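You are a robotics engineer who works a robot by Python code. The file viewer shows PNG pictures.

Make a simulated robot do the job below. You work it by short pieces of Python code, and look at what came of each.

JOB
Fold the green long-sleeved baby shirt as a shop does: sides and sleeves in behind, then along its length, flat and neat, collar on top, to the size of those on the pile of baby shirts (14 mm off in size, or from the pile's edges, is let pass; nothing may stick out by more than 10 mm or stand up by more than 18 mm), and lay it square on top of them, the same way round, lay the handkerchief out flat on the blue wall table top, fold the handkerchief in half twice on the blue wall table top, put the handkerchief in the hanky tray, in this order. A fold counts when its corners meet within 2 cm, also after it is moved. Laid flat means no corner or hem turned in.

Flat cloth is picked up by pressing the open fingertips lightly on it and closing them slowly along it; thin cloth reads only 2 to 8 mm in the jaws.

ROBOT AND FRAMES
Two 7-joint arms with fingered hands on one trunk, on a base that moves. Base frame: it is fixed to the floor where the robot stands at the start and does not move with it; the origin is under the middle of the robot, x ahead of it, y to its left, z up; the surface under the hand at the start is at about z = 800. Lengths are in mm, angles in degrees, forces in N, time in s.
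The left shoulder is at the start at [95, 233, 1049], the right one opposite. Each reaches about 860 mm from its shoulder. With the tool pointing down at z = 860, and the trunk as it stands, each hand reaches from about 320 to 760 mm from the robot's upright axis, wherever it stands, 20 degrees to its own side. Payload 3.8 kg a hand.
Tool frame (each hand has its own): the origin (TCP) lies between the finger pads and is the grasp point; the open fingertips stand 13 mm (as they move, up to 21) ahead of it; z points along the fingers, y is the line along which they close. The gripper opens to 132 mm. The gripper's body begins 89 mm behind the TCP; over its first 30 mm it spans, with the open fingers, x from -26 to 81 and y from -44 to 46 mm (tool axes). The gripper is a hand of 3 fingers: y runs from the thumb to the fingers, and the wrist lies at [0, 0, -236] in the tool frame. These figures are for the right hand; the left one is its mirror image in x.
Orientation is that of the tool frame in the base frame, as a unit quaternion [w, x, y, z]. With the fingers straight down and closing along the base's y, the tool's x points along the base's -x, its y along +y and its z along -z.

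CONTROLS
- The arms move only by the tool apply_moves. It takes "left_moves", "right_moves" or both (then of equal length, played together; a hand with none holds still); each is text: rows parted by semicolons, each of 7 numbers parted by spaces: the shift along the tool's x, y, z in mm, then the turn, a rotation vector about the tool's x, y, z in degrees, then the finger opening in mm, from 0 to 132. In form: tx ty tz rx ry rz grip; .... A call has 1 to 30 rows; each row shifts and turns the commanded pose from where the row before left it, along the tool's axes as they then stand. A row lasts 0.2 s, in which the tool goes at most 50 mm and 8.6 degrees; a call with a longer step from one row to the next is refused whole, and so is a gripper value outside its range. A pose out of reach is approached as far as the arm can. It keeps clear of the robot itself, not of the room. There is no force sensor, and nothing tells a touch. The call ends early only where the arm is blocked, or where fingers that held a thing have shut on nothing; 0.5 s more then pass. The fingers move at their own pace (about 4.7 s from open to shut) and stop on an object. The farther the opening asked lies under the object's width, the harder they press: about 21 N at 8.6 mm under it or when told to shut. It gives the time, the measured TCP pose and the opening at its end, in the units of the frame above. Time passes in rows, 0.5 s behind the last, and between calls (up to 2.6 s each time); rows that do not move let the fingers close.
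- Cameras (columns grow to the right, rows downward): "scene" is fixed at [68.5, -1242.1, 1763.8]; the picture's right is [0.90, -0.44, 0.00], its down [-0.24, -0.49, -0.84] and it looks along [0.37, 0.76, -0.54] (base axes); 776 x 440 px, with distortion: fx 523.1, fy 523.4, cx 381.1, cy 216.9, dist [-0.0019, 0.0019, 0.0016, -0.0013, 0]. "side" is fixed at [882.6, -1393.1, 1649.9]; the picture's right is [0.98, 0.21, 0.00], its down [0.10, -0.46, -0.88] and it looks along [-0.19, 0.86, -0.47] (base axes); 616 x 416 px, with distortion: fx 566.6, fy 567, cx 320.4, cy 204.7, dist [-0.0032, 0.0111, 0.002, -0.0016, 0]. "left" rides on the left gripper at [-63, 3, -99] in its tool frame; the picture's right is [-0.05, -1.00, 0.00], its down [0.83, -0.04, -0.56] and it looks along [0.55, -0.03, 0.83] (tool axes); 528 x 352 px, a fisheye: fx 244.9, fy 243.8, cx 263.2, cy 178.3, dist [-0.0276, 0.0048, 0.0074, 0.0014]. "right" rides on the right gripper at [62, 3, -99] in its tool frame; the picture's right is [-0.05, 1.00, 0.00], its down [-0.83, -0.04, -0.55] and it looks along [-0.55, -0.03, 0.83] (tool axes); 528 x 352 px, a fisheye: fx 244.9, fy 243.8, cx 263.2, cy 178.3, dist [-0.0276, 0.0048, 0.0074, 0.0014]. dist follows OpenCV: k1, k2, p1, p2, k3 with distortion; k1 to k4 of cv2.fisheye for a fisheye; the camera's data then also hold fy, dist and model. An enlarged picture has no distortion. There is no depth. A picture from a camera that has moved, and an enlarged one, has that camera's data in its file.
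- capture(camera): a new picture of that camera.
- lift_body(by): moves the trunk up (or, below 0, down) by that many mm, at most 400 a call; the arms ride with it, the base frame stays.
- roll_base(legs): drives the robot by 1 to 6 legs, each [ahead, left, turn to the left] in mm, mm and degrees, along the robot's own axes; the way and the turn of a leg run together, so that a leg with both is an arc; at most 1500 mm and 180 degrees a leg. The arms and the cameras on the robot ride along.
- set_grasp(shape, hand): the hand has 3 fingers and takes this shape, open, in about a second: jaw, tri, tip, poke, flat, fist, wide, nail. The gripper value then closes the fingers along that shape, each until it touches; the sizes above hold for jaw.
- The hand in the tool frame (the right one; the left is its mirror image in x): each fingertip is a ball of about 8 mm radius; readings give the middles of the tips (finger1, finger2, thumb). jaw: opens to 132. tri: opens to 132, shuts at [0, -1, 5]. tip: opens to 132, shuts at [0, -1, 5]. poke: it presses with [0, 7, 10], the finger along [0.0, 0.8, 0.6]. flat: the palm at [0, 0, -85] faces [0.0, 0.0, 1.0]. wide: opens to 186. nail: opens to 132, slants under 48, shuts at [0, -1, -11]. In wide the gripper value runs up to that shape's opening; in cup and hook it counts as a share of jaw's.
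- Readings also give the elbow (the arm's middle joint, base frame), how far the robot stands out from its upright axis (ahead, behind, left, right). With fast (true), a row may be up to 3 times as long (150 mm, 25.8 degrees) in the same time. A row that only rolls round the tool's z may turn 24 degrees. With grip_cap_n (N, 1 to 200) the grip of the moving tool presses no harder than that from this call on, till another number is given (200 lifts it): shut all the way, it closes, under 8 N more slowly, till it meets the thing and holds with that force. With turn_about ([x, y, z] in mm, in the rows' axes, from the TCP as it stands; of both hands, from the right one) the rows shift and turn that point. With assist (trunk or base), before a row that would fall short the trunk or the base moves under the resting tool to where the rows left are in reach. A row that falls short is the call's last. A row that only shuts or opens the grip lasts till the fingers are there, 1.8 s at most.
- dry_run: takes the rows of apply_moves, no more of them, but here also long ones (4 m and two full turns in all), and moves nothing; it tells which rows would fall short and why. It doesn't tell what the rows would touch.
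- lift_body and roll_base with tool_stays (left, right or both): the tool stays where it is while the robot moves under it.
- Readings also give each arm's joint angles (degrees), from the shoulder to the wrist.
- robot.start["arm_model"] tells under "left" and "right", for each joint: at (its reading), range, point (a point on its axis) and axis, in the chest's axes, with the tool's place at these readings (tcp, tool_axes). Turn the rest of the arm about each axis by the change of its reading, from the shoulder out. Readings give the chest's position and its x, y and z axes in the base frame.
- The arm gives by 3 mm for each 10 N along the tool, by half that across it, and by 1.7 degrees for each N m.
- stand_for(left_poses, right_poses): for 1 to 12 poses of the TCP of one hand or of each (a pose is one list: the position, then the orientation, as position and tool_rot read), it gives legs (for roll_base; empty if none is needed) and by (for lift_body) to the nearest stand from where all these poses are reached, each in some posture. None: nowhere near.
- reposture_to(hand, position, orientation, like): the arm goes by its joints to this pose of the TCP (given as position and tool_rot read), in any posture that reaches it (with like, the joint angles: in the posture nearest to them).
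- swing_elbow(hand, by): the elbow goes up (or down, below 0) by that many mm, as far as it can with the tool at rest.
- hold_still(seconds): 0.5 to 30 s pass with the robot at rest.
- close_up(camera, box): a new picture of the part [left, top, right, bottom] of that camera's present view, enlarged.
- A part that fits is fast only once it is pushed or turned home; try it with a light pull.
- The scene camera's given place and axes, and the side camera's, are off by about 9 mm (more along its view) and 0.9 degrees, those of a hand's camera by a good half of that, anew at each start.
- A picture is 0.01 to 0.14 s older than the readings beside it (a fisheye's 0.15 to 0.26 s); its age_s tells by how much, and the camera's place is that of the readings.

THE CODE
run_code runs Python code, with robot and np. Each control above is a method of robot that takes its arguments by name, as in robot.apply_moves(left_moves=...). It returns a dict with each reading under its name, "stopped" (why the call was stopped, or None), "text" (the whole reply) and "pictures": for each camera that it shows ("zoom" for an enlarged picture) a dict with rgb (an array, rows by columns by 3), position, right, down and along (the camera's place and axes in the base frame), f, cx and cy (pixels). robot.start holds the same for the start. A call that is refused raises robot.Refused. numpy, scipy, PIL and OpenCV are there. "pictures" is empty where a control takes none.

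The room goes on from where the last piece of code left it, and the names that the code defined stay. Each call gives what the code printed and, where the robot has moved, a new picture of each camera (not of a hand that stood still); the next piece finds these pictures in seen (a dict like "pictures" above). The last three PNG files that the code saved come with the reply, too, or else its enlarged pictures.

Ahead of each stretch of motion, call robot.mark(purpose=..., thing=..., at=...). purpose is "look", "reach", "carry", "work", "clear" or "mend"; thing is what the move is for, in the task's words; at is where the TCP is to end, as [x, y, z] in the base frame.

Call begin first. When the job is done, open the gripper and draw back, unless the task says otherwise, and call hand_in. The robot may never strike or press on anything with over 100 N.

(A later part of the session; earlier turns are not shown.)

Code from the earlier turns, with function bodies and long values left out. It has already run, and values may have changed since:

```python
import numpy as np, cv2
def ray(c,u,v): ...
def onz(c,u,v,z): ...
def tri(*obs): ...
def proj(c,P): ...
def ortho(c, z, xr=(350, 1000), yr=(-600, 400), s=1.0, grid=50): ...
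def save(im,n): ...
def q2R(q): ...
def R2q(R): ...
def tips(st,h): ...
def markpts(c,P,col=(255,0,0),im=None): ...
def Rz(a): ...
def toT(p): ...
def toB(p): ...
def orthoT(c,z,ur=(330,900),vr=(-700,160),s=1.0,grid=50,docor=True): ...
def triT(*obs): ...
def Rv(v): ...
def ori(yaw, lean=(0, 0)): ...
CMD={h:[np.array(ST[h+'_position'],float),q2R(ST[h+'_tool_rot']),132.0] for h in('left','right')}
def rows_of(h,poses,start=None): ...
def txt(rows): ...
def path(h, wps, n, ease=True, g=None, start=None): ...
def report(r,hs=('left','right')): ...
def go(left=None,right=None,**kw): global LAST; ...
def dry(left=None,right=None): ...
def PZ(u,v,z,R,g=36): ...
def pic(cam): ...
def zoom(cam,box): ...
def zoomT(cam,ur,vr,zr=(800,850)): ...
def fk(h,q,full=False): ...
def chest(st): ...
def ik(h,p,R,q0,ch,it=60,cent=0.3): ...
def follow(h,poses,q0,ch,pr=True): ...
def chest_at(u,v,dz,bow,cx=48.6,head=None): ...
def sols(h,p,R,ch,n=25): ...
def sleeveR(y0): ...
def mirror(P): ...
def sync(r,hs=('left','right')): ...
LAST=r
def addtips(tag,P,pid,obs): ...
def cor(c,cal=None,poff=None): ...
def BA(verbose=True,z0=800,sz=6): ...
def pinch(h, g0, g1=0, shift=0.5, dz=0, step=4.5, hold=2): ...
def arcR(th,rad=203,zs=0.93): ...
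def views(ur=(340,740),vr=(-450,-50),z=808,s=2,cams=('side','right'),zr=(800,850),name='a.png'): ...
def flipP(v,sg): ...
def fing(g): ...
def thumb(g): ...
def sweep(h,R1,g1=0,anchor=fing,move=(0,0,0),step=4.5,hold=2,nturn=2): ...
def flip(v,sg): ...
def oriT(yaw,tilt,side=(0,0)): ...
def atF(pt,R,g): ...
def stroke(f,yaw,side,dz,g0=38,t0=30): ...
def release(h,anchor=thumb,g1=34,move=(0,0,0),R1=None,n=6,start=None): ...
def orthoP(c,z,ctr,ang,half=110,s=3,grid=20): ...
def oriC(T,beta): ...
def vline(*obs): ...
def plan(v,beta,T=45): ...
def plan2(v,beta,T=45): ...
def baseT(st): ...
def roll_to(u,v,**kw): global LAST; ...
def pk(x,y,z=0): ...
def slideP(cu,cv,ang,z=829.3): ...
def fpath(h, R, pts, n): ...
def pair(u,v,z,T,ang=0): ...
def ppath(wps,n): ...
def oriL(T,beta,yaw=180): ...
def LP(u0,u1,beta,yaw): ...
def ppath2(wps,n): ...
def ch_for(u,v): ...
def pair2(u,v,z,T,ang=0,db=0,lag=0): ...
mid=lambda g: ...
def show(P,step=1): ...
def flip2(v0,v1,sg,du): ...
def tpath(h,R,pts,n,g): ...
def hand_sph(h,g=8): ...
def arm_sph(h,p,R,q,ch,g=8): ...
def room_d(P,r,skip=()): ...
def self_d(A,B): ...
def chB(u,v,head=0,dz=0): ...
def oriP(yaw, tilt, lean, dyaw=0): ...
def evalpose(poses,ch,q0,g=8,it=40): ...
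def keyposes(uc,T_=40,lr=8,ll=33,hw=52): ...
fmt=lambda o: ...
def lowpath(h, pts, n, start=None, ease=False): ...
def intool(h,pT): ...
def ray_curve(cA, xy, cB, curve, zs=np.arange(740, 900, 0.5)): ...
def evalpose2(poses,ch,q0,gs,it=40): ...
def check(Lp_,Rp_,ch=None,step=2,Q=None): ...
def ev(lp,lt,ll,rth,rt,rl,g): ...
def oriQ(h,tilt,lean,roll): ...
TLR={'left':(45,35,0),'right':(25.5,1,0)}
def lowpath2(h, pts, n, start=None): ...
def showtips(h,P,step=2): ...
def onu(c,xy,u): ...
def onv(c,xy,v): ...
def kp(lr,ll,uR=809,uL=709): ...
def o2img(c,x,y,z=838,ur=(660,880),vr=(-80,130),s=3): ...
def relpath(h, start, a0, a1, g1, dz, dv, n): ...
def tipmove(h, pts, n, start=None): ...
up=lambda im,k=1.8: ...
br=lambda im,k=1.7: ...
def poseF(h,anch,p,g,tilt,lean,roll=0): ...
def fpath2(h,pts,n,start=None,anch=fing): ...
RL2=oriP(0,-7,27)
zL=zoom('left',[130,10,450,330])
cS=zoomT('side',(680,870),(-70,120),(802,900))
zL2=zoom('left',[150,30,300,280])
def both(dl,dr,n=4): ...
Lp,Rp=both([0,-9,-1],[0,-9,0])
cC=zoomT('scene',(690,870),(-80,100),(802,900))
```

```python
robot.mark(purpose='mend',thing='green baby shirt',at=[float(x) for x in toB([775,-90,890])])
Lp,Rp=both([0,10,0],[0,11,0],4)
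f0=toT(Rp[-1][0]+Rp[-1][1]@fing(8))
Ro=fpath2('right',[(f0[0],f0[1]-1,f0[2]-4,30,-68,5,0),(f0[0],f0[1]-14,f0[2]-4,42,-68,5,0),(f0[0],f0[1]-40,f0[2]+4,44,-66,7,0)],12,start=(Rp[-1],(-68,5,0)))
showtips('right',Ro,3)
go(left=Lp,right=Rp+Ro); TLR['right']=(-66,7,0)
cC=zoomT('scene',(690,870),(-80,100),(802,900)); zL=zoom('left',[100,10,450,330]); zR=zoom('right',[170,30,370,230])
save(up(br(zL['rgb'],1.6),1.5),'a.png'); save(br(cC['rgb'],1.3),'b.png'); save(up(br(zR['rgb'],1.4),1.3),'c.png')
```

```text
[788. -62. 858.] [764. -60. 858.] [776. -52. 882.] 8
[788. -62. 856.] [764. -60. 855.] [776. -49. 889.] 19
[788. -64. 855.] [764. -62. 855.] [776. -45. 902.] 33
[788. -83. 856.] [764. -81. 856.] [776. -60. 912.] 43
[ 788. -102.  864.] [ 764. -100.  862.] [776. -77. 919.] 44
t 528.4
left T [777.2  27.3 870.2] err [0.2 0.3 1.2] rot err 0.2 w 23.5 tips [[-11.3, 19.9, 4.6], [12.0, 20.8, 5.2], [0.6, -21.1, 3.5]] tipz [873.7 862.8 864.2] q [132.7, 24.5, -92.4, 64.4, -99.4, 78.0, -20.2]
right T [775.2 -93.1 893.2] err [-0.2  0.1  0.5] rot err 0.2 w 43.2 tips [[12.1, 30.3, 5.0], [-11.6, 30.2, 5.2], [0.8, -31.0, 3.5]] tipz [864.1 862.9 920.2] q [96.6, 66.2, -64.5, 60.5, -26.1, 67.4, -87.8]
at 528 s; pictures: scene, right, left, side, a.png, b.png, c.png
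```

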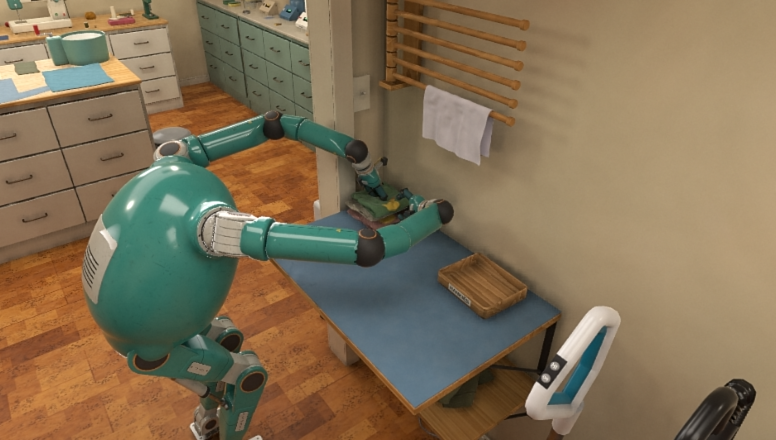

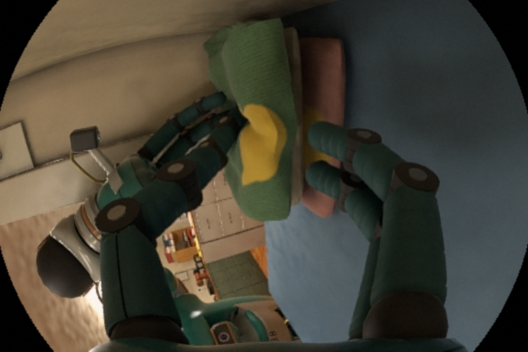

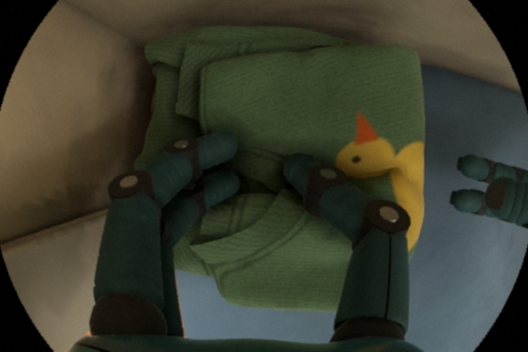

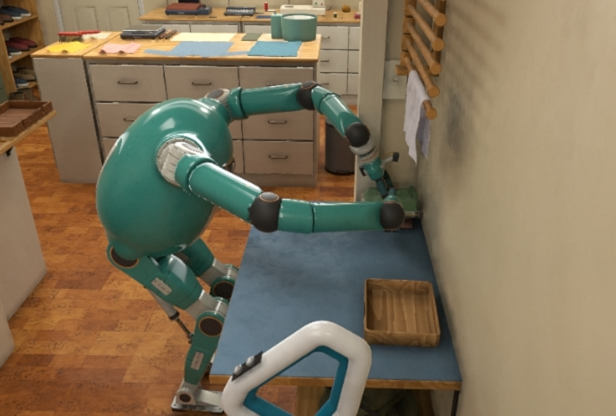

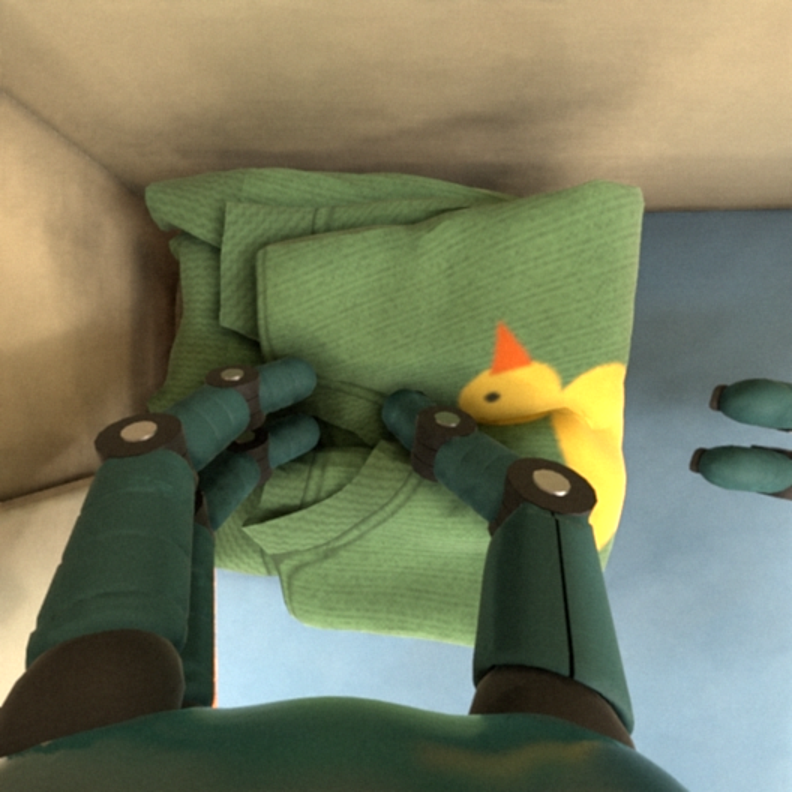

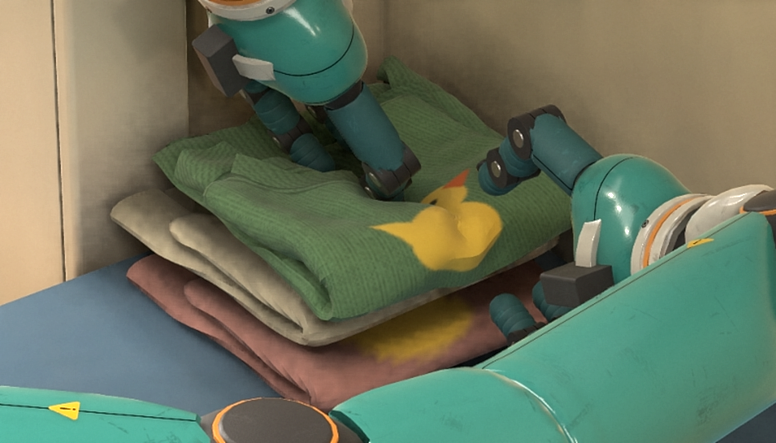

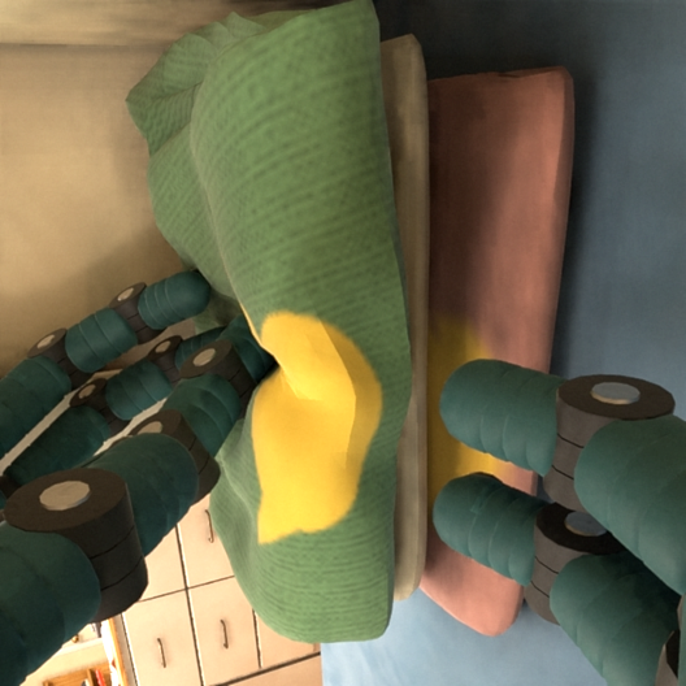

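```python
robot.mark(purpose='work',thing='green baby shirt',at=[float(x) for x in toB([783,60,870])])
Lp,_=both([4,19,0.5],[0,0,0],6)
check(Lp,[tuple(CMD['right'])],step=6)
go(left=Lp)
cC=zoomT('scene',(690,870),(-80,100),(802,900)); zL=zoom('left',[100,10,450,330]); zR=zoom('right',[170,30,370,230])
save(up(br(zL['rgb'],1.6),1.5),'a.png'); save(br(cC['rgb'],1.3),'b.png'); save(up(br(zR['rgb'],1.4),1.3),'c.png')
print(toT(np.array(LAST['left_elbow'])).round())
```

```text
5 {'left': (0.0, 37, 'pile', 6), 'right': (0.0, 48, 'back', 29), 'self': 55} [132, 28, -92, 67, -100, 78, -20] [97, 66, -64, 61, -26, 67, -88]
t 529.9
left T [780.7  45.9 870.1] err [-0.3 -0.1  0.6] rot err 0.2 w 23.0 tips [[-11.3, 19.9, 4.6], [12.0, 20.8, 5.2], [0.6, -21.1, 3.5]] tipz [873.6 862.7 864.1] q [132.3, 27.7, -92.5, 67.4, -99.7, 77.5, -20.2]
[ 529.  280. 1115.]
at 530 s; pictures: scene, left, side, a.png, b.png, c.png
```

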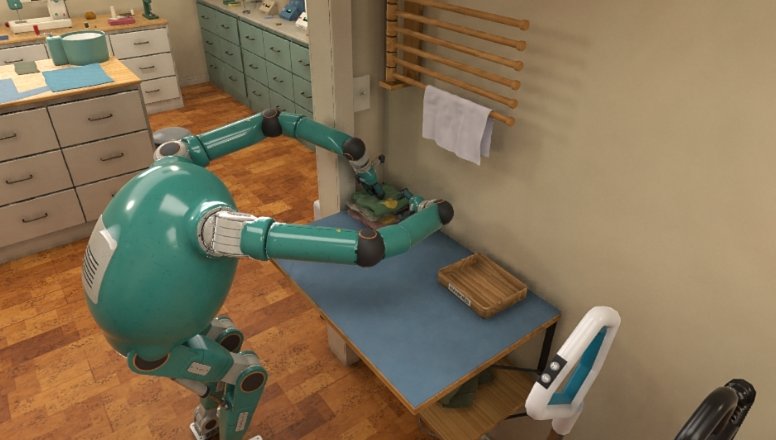

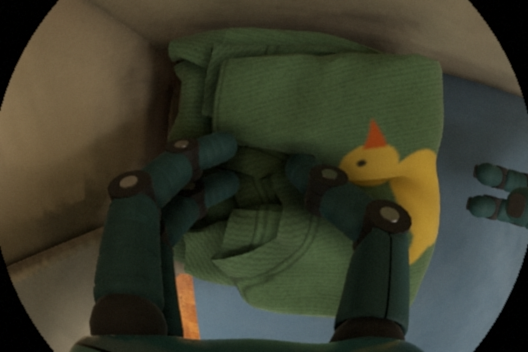

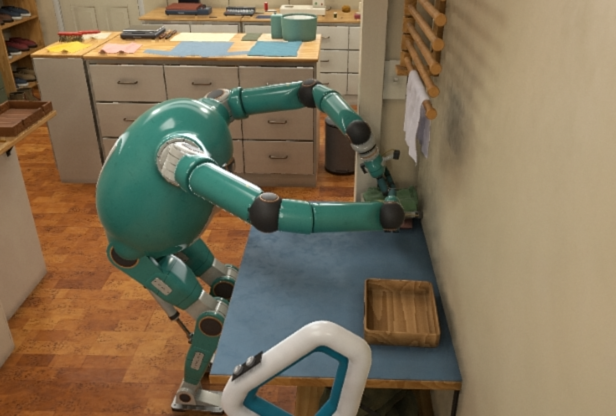

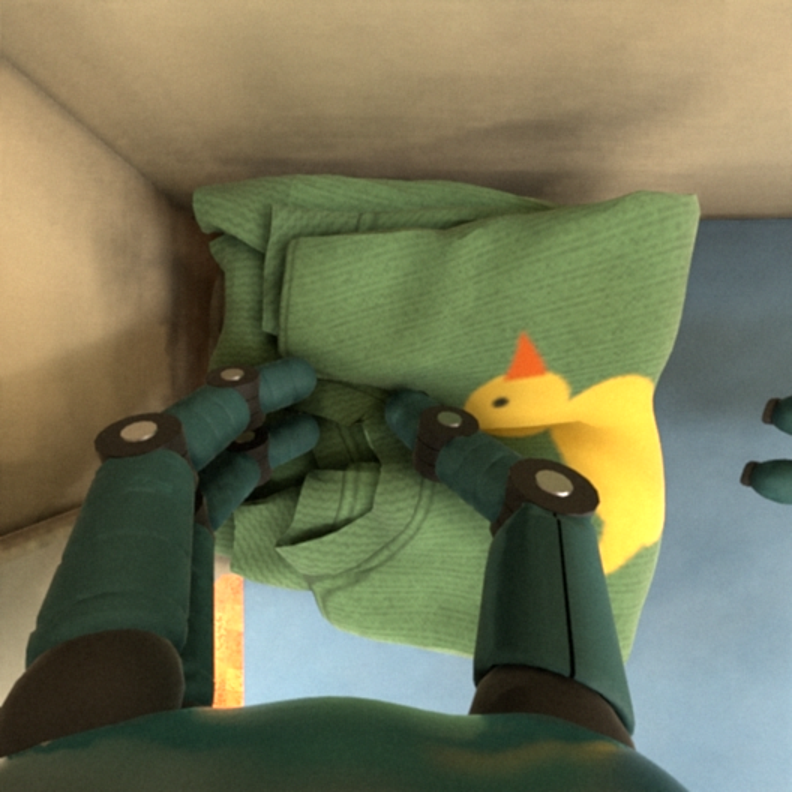

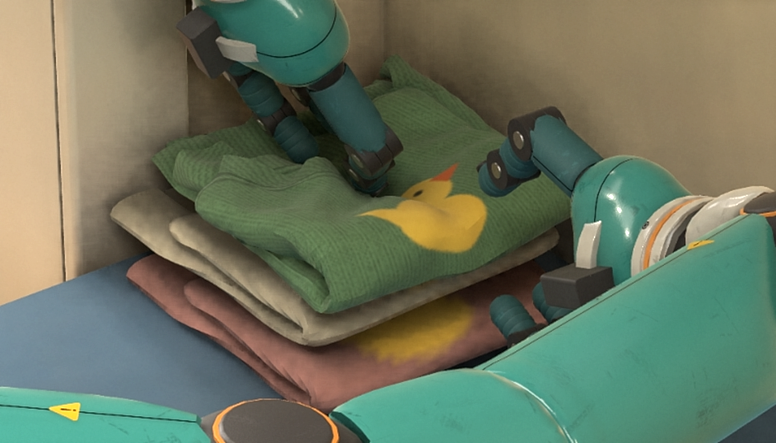

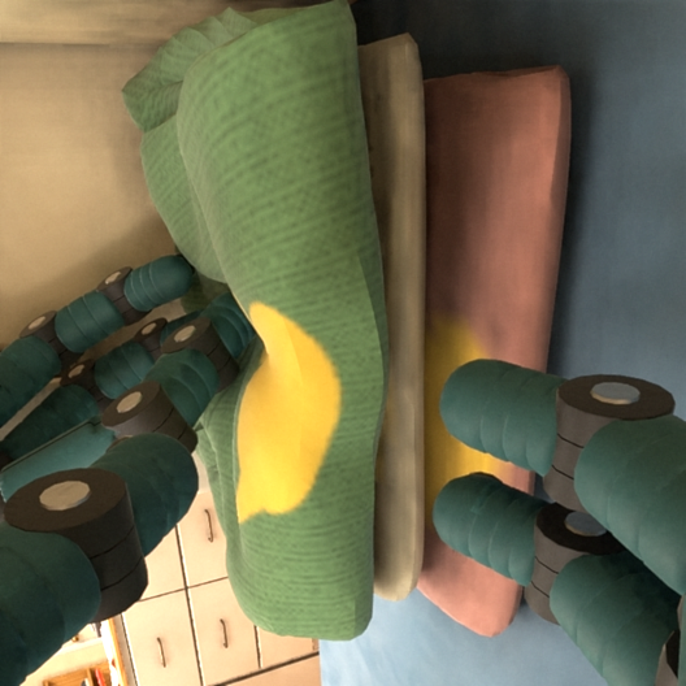

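```python
Lp=path('left',[((778,44,900),RL2),((735,45,935),oriP(0,-10,35))],8,g=np.linspace(24,30,8))
go(left=Lp); TLR['left']=(-10,35,0)
cC=zoomT('scene',(690,870),(-80,100),(802,900)); zL=zoom('left',[140,0,440,260]); zR=zoom('right',[170,30,370,230])
save(up(br(zL['rgb'],1.6),1.7),'a.png'); save(br(cC['rgb'],1.3),'b.png'); save(up(br(zR['rgb'],1.4),1.3),'c.png')
```

```text
t 534.5
left T [735.2  46.1 935.3] err [0.2 1.1 0.3] rot err 0.3 w 28.1 tips [[-12.3, 22.6, 6.6], [12.6, 23.5, 6.2], [0.5, -23.8, 4.1]] tipz [940.9 927.2 927.6] q [140.2, 32.6, -92.6, 84.8, -103.4, 83.8, -9.0]
at 535 s; pictures: scene, left, side, a.png, b.png, c.png
```

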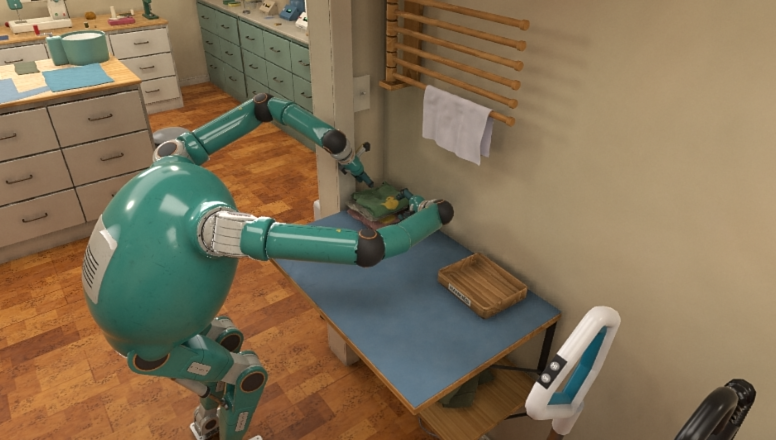

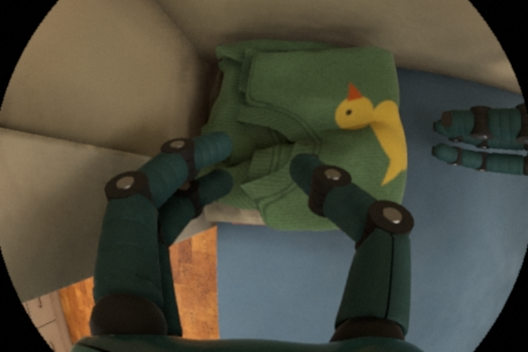

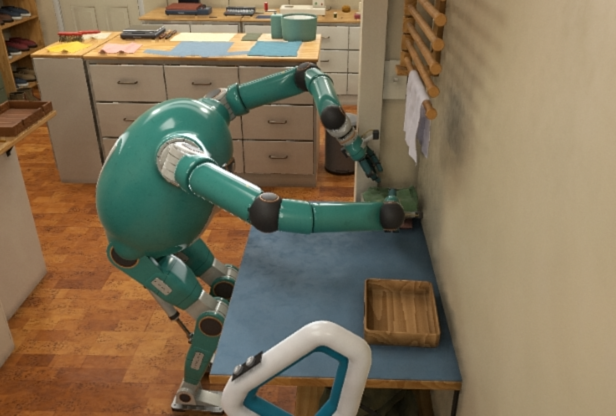

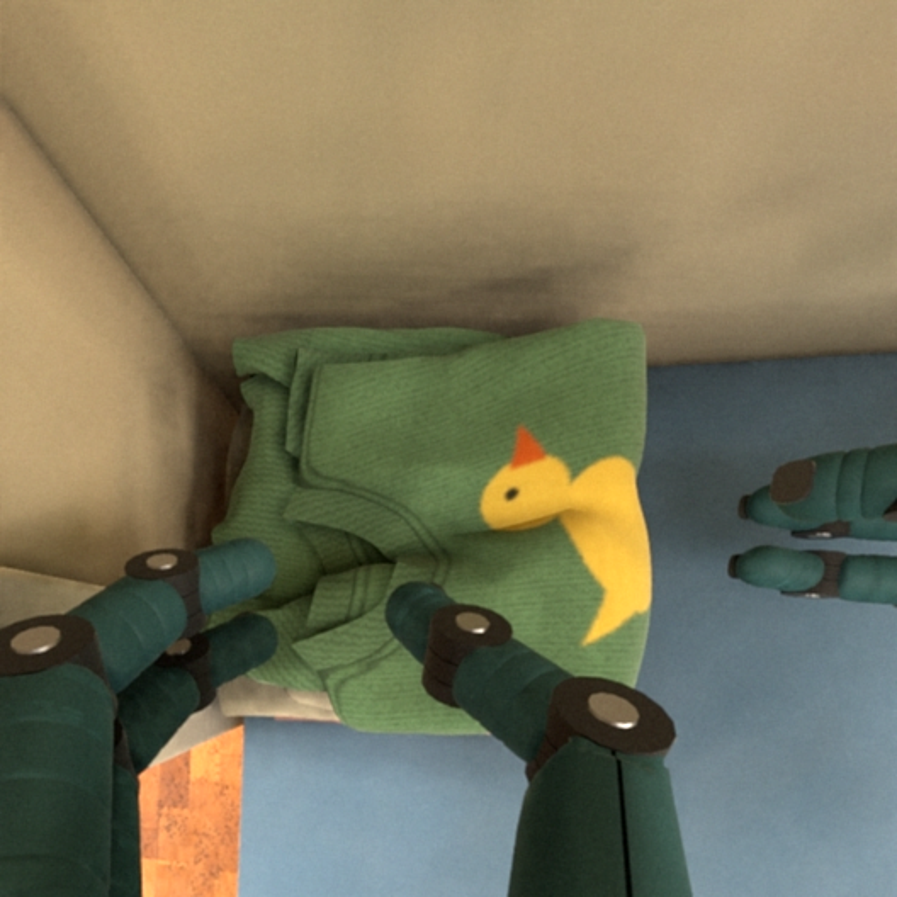

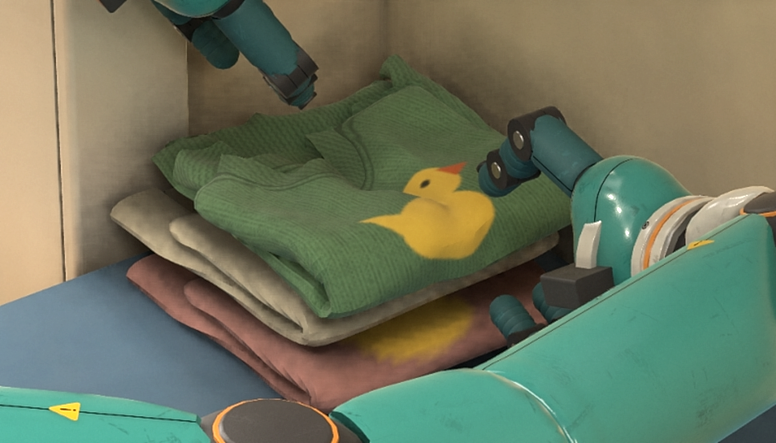

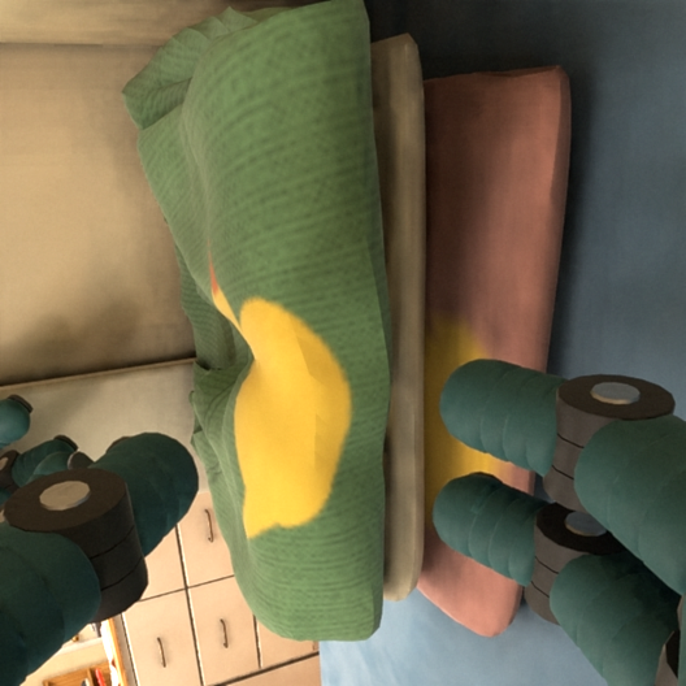

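```python
robot.mark(purpose='reach',thing='green baby shirt',at=[float(x) for x in toB([818,33,878])])
RL3=oriP(0,-12,45); RR3=oriP(180,1,18)
Rp=path('right',[((780,-62,925),oriP(180,-48,17)),((795,-5,935),oriP(180,-24,21)),((816,31,912),oriP(180,-3,18)),((817,32,880),RR3)],20,g=np.r_[np.linspace(44,18,12),[18]*8])
Lp=path('left',[((718,34,922),RL3),((720,32,876),RL3)],20,g=np.r_[np.linspace(30,18,8),[18]*12])
showtips('right',Rp,3); showtips('left',Lp,10); check(Lp,Rp,step=3)
```

```text
[ 788. -102.  866.] [764. -99. 865.] [776. -75. 921.] 44
[790. -91. 890.] [767. -87. 887.] [778. -60. 934.] 37
[794. -71. 910.] [772. -66. 905.] [783. -35. 941.] 30
[802. -40. 923.] [780. -36. 916.] [791.  -4. 941.] 23
[813. -11. 927.] [790.  -8. 919.] [801.  24. 936.] 18
[828.  12. 915.] [805.  13. 907.] [816.  47. 916.] 18
[830.  15. 885.] [807.  15. 877.] [818.  50. 881.] 18
[830.  15. 879.] [807.  15. 872.] [818.  50. 876.] 18
[727.  69. 928.] [747.  67. 942.] [737.  22. 927.] 30
[713.  53. 911.] [730.  50. 928.] [721.  17. 913.] 18
[715.  51. 868.] [732.  48. 884.] [723.  15. 869.] 18
2 {'left': (0.0, 30, 'casing', 36), 'right': (0.0, 55, 'back', 34), 'self': 74} [140, 32, -92, 87, -105, 84, -7] [100, 70, -67, 69, -32, 60, -81]
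5 {'left': (0.0, 30, 'casing', 43), 'right': (0.0, 59, 'back', 43), 'self': 64} [140, 32, -93, 90, -109, 85, -3] [111, 73, -75, 80, -47, 51, -64]
8 {'left': (0.0, 30, 'casing', 47), 'right': (0.0, 49, 'hanky', 26), 'self': 60} [140, 31, -95, 93, -113, 85, 1] [121, 68, -83, 82, -62, 52, -49]
11 {'left': (0.0, 30, 'casing', 48), 'right': (0.0, 41, 'back', 36), 'self': 26} [140, 30, -96, 94, -115, 85, 3] [129, 59, -87, 80, -75, 59, -39]
14 {'left': (0.0, 30, 'pile', 36), 'right': (0.0, 38, 'back', 18), 'self': 22} [139, 30, -97, 94, -116, 85, 4] [132, 46, -89, 67, -80, 70, -39]
17 {'left': (0.0, 32, 'pile', 17), 'right': (0.0, 38, 'back', 9), 'self': 28} [137, 29, -99, 94, -117, 83, 6] [132, 38, -91, 59, -84, 75, -41]
19 {'left': (0.0, 32, 'pile', 12), 'right': (0.0, 40, 'back', 9), 'self': 26} [137, 28, -99, 94, -118, 83, 6] [130, 36, -91, 59, -87, 75, -40]
at 535 s; pictures: none, as the robot has not moved
```

```python
RL3=oriP(0,-12,47); RR3=oriP(180,3,22)
Rp=path('right',[((780,-62,925),oriP(180,-48,19)),((797,-5,935),oriP(180,-24,23)),((817,31,912),oriP(180,-1,22)),((818,32,880),RR3)],20,g=np.r_[np.linspace(44,18,12),[18]*8])
Lp=path('left',[((716,34,922),RL3),((719,32,876),RL3)],20,g=np.r_[np.linspace(30,18,8),[18]*12])
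check(Lp,Rp,step=4)
go(left=Lp,right=Rp); TLR['left']=(-12,47,0); TLR['right']=(3,22,0)
cC=zoomT('scene',(690,870),(-80,100),(802,900)); zL=zoom('left',[140,0,440,260]); zR=zoom('right',[110,40,450,330])
save(up(br(zL['rgb'],1.6),1.5),'a.png'); save(br(cC['rgb'],1.3),'b.png'); save(up(br(zR['rgb'],1.6),1.5),'c.png')
```

```text
3 {'left': (0.0, 30, 'casing', 38), 'right': (0.0, 60, 'back', 39), 'self': 70} [140, 32, -93, 88, -107, 85, -5] [103, 72, -70, 74, -36, 55, -76]
7 {'left': (0.0, 29, 'casing', 45), 'right': (0.0, 51, 'hanky', 40), 'self': 62} [141, 31, -95, 93, -112, 85, 1] [119, 71, -82, 84, -59, 48, -52]
11 {'left': (0.0, 29, 'casing', 47), 'right': (0.0, 40, 'back', 38), 'self': 28} [140, 30, -97, 96, -116, 86, 5] [130, 60, -89, 81, -77, 57, -36]
15 {'left': (0.0, 31, 'pile', 31), 'right': (0.0, 37, 'back', 19), 'self': 25} [139, 29, -98, 96, -118, 84, 7] [133, 43, -92, 67, -85, 70, -36]
19 {'left': (0.0, 32, 'pile', 12), 'right': (0.0, 39, 'pile', 16), 'self': 23} [137, 28, -100, 95, -120, 83, 8] [131, 37, -94, 64, -90, 73, -35]
t 539.0
left T [719.3  31.6 876.9] err [ 0.3 -0.4  0.9] rot err 0.2 w 18.0 tips [[-12.3, 16.8, 5.3], [12.8, 18.0, 4.3], [0.1, -18.0, 3.6]] tipz [885.6 868.6 870.7] q [138.1, 28.1, -100.7, 95.2, -119.0, 82.6, 8.5]
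right T [817.9  32.3 881.2] err [-0.1  0.3  1.2] rot err 0.2 w 17.3 tips [[11.5, 17.3, 6.6], [-11.8, 17.8, 4.4], [0.1, -17.3, 4.5]] tipz [880.3 873.6 876.2] q [136.0, 37.0, -102.6, 64.0, -83.2, 68.0, -35.7]
at 539 s; pictures: scene, right, left, side, a.png, b.png, c.png
```

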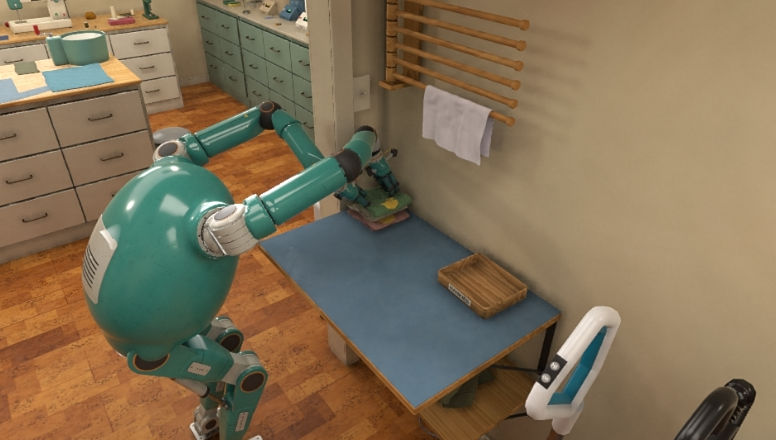

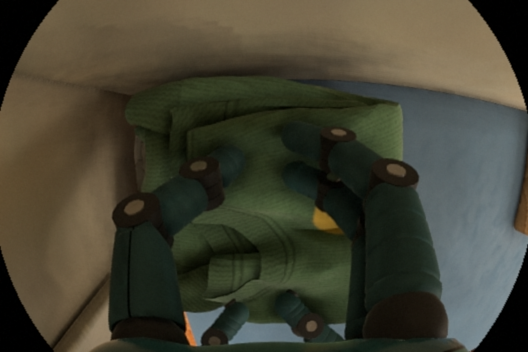

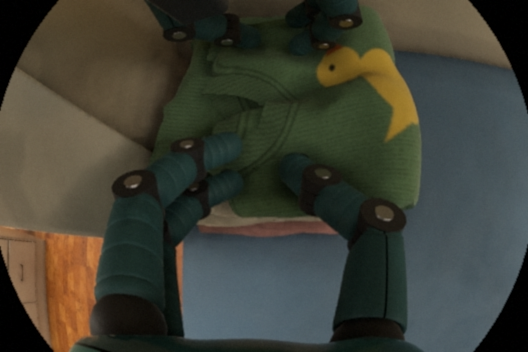

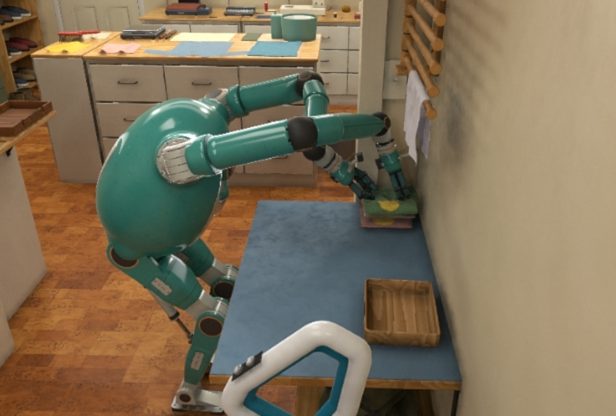

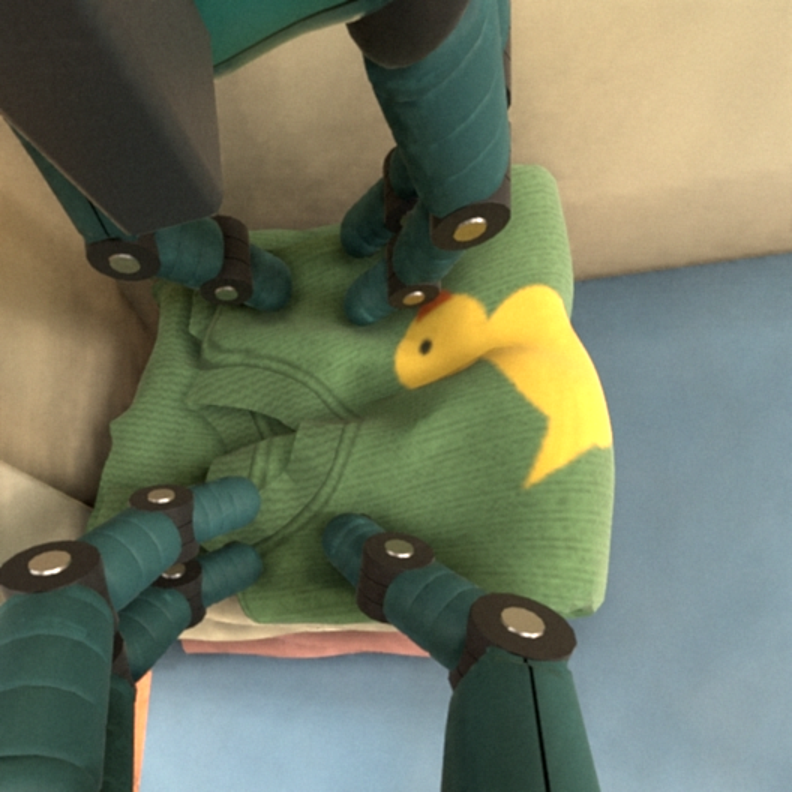

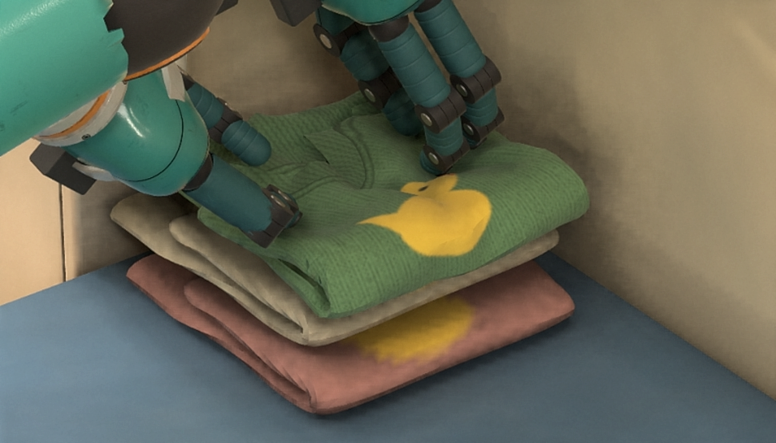

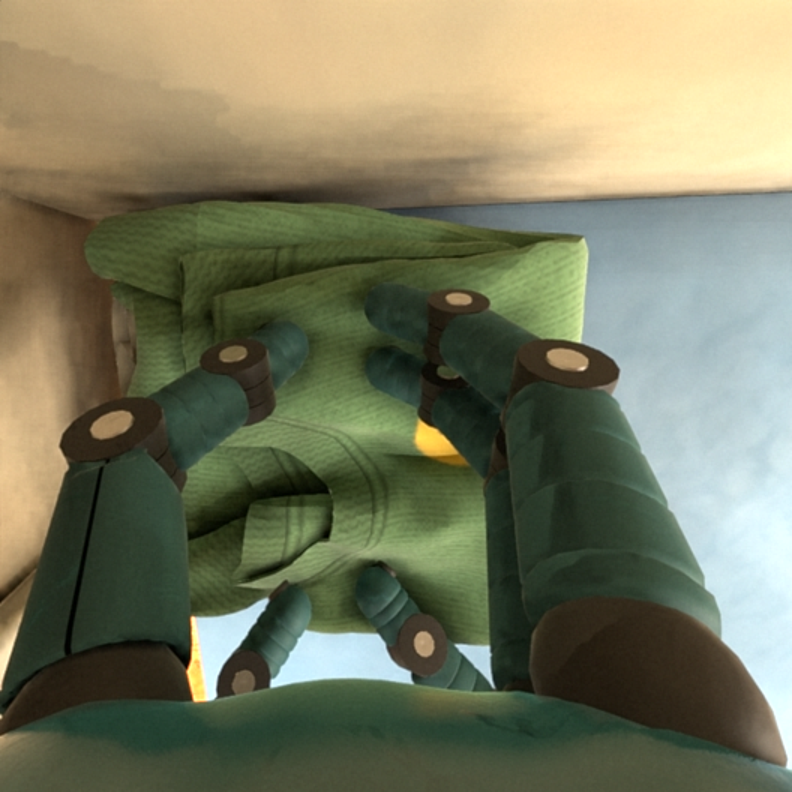

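```python
robot.mark(purpose='work',thing='green baby shirt',at=[float(x) for x in toB([825,60,879])])
Lp,Rp=both([-2,28,-1.5],[7,28,-0.5],9)
check(Lp,Rp,step=9)
go(left=Lp,right=Rp)
cC=zoomT('scene',(690,870),(-80,100),(802,900)); zL=zoom('left',[140,0,440,260]); zR=zoom('right',[110,40,450,330])
save(up(br(zL['rgb'],1.6),1.5),'a.png'); save(br(cC['rgb'],1.3),'b.png'); save(up(br(zR['rgb'],1.6),1.5),'c.png')
```

```text
8 {'left': (0.0, 32, 'pile', 10), 'right': (0.0, 36, 'back', 9), 'self': 31} [138, 33, -101, 101, -121, 83, 10] [134, 31, -98, 56, -85, 71, -37]
t 541.2
left T [716.7  60.1 875.1] err [-0.3  0.1  0.6] rot err 0.2 w 19.2 tips [[-12.3, 16.8, 5.3], [12.8, 18.0, 4.3], [0.1, -18.0, 3.6]] tipz [883.8 866.8 868.9] q [137.8, 32.9, -101.5, 100.9, -120.5, 82.6, 9.8]
right T [825.3  59.5 880.1] err [ 0.3 -0.5  0.6] rot err 0.2 w 17.3 tips [[11.5, 17.3, 6.6], [-11.8, 17.8, 4.4], [0.1, -17.3, 4.5]] tipz [879.2 872.5 875.1] q [135.3, 31.4, -101.6, 56.6, -82.4, 69.3, -37.4]
at 541 s; pictures: scene, right, left, side, a.png, b.png, c.png
```

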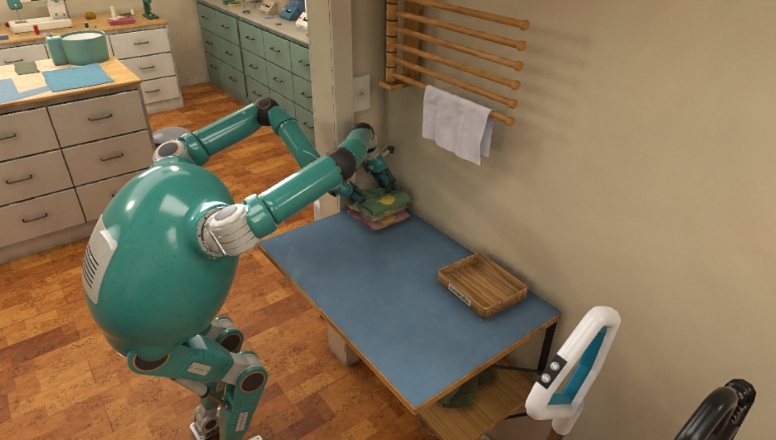

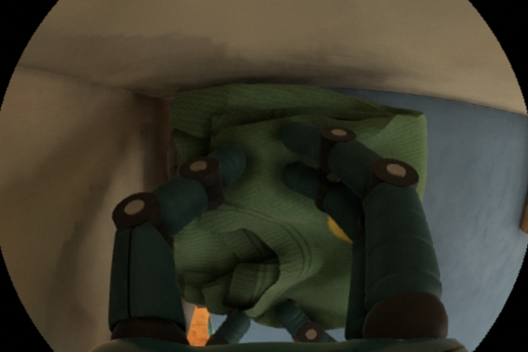

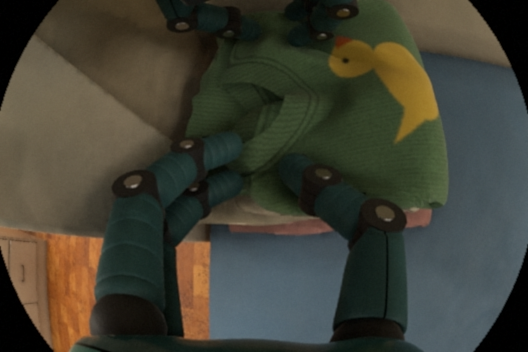

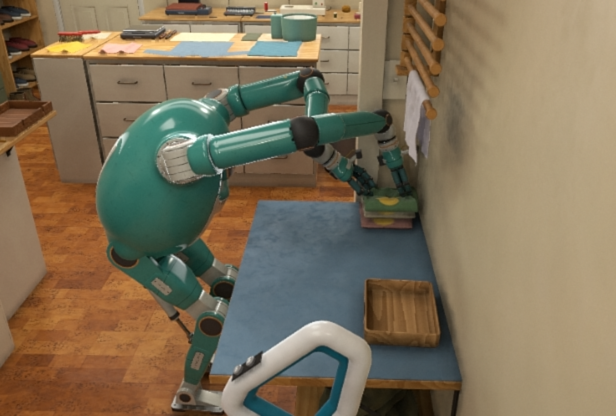

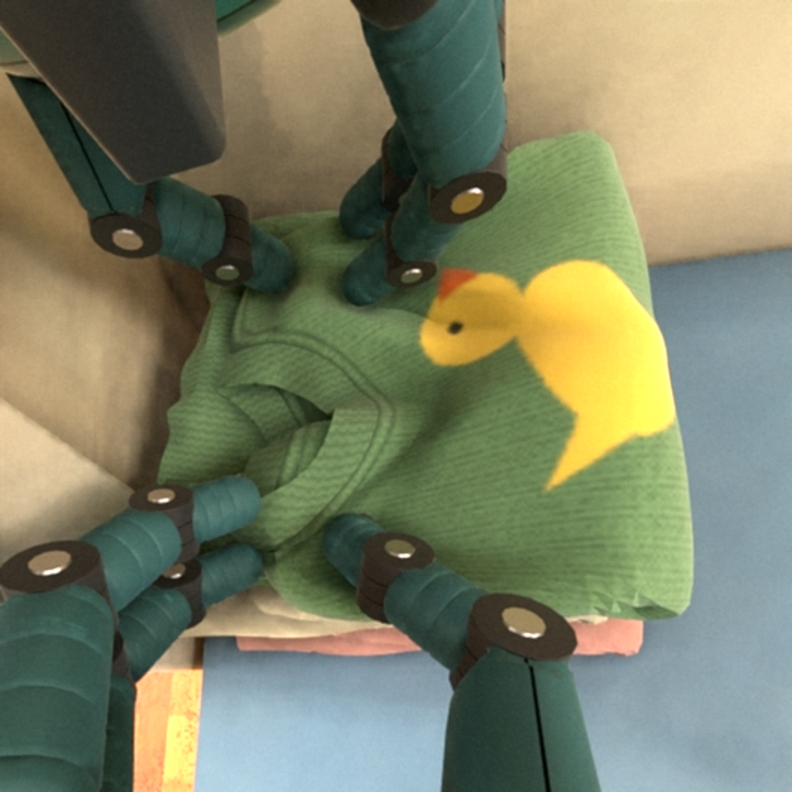

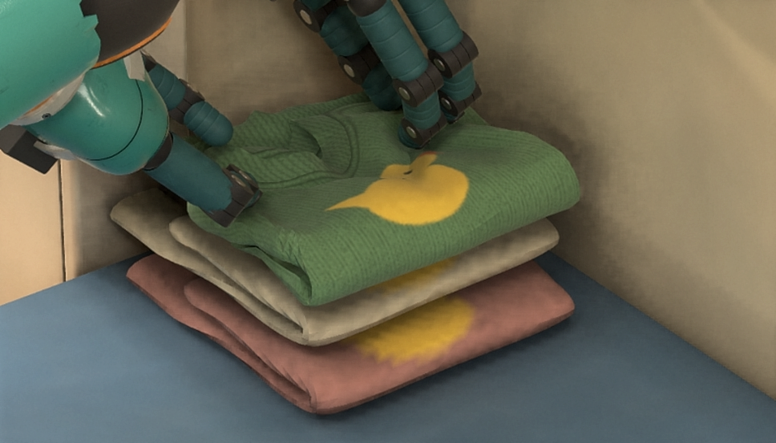

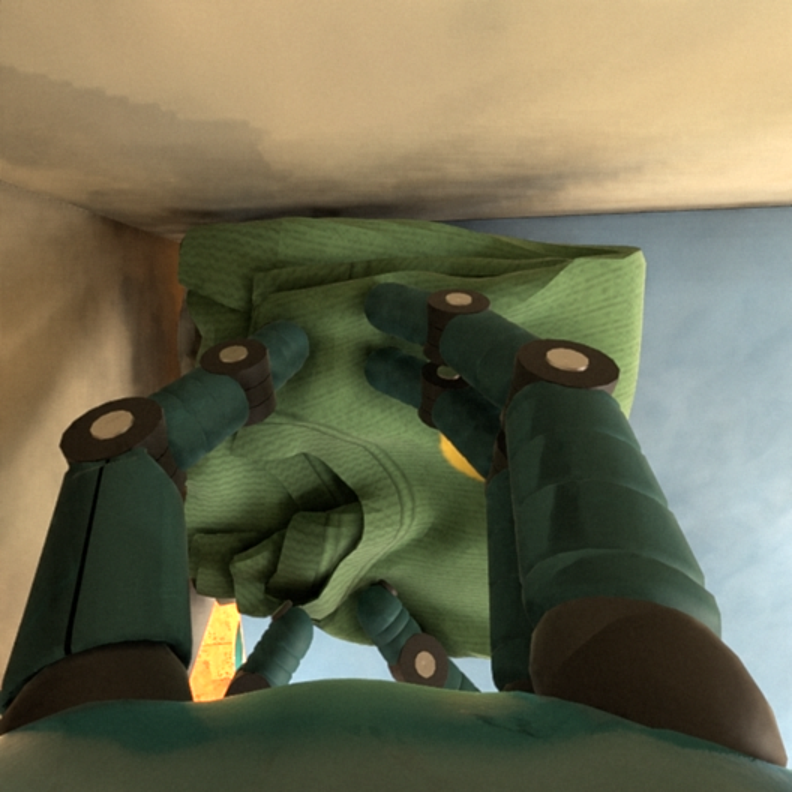

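```python
Lp=path('left',[((715,58,898),RL3),((690,60,925),RL3)],8,g=22)
Rp=path('right',[((824,57,903),RR3),((806,45,950),oriP(180,-3,22))],8,g=22)
go(left=Lp,right=Rp); TLR['right']=(-3,22,0)
cC=zoomT('scene',(690,870),(-80,100),(802,900)); zL=zoom('left',[190,0,440,230]); zR=zoom('right',[150,50,420,300]); cS=zoomT('side',(680,870),(-60,120),(802,900))
save(up(br(zL['rgb'],1.6),1.7),'a.png'); save(up(br(cS['rgb'],1.3),1.4),'b.png'); save(up(br(zR['rgb'],1.6),1.7),'c.png')
```

```text
t 545.8
left T [690.1  60.4 926.8] err [0.1 0.4 1.8] rot err 0.1 w 22.8 tips [[-12.5, 18.6, 5.0], [11.6, 18.4, 4.3], [0.3, -19.2, 4.4]] tipz [936.3 919.5 919.7] q [142.8, 35.5, -97.4, 105.6, -115.1, 87.1, 8.9]
right T [806.2  44.7 950.9] err [ 0.2 -0.3  0.9] rot err 0.2 w 21.4 tips [[12.4, 19.1, 4.7], [-12.6, 19.8, 4.9], [0.0, -20.0, 4.5]] tipz [950.2 940.6 947.8] q [140.1, 40.8, -97.3, 65.2, -79.0, 71.5, -36.7]
at 546 s; pictures: scene, right, left, side, a.png, b.png, c.png
```

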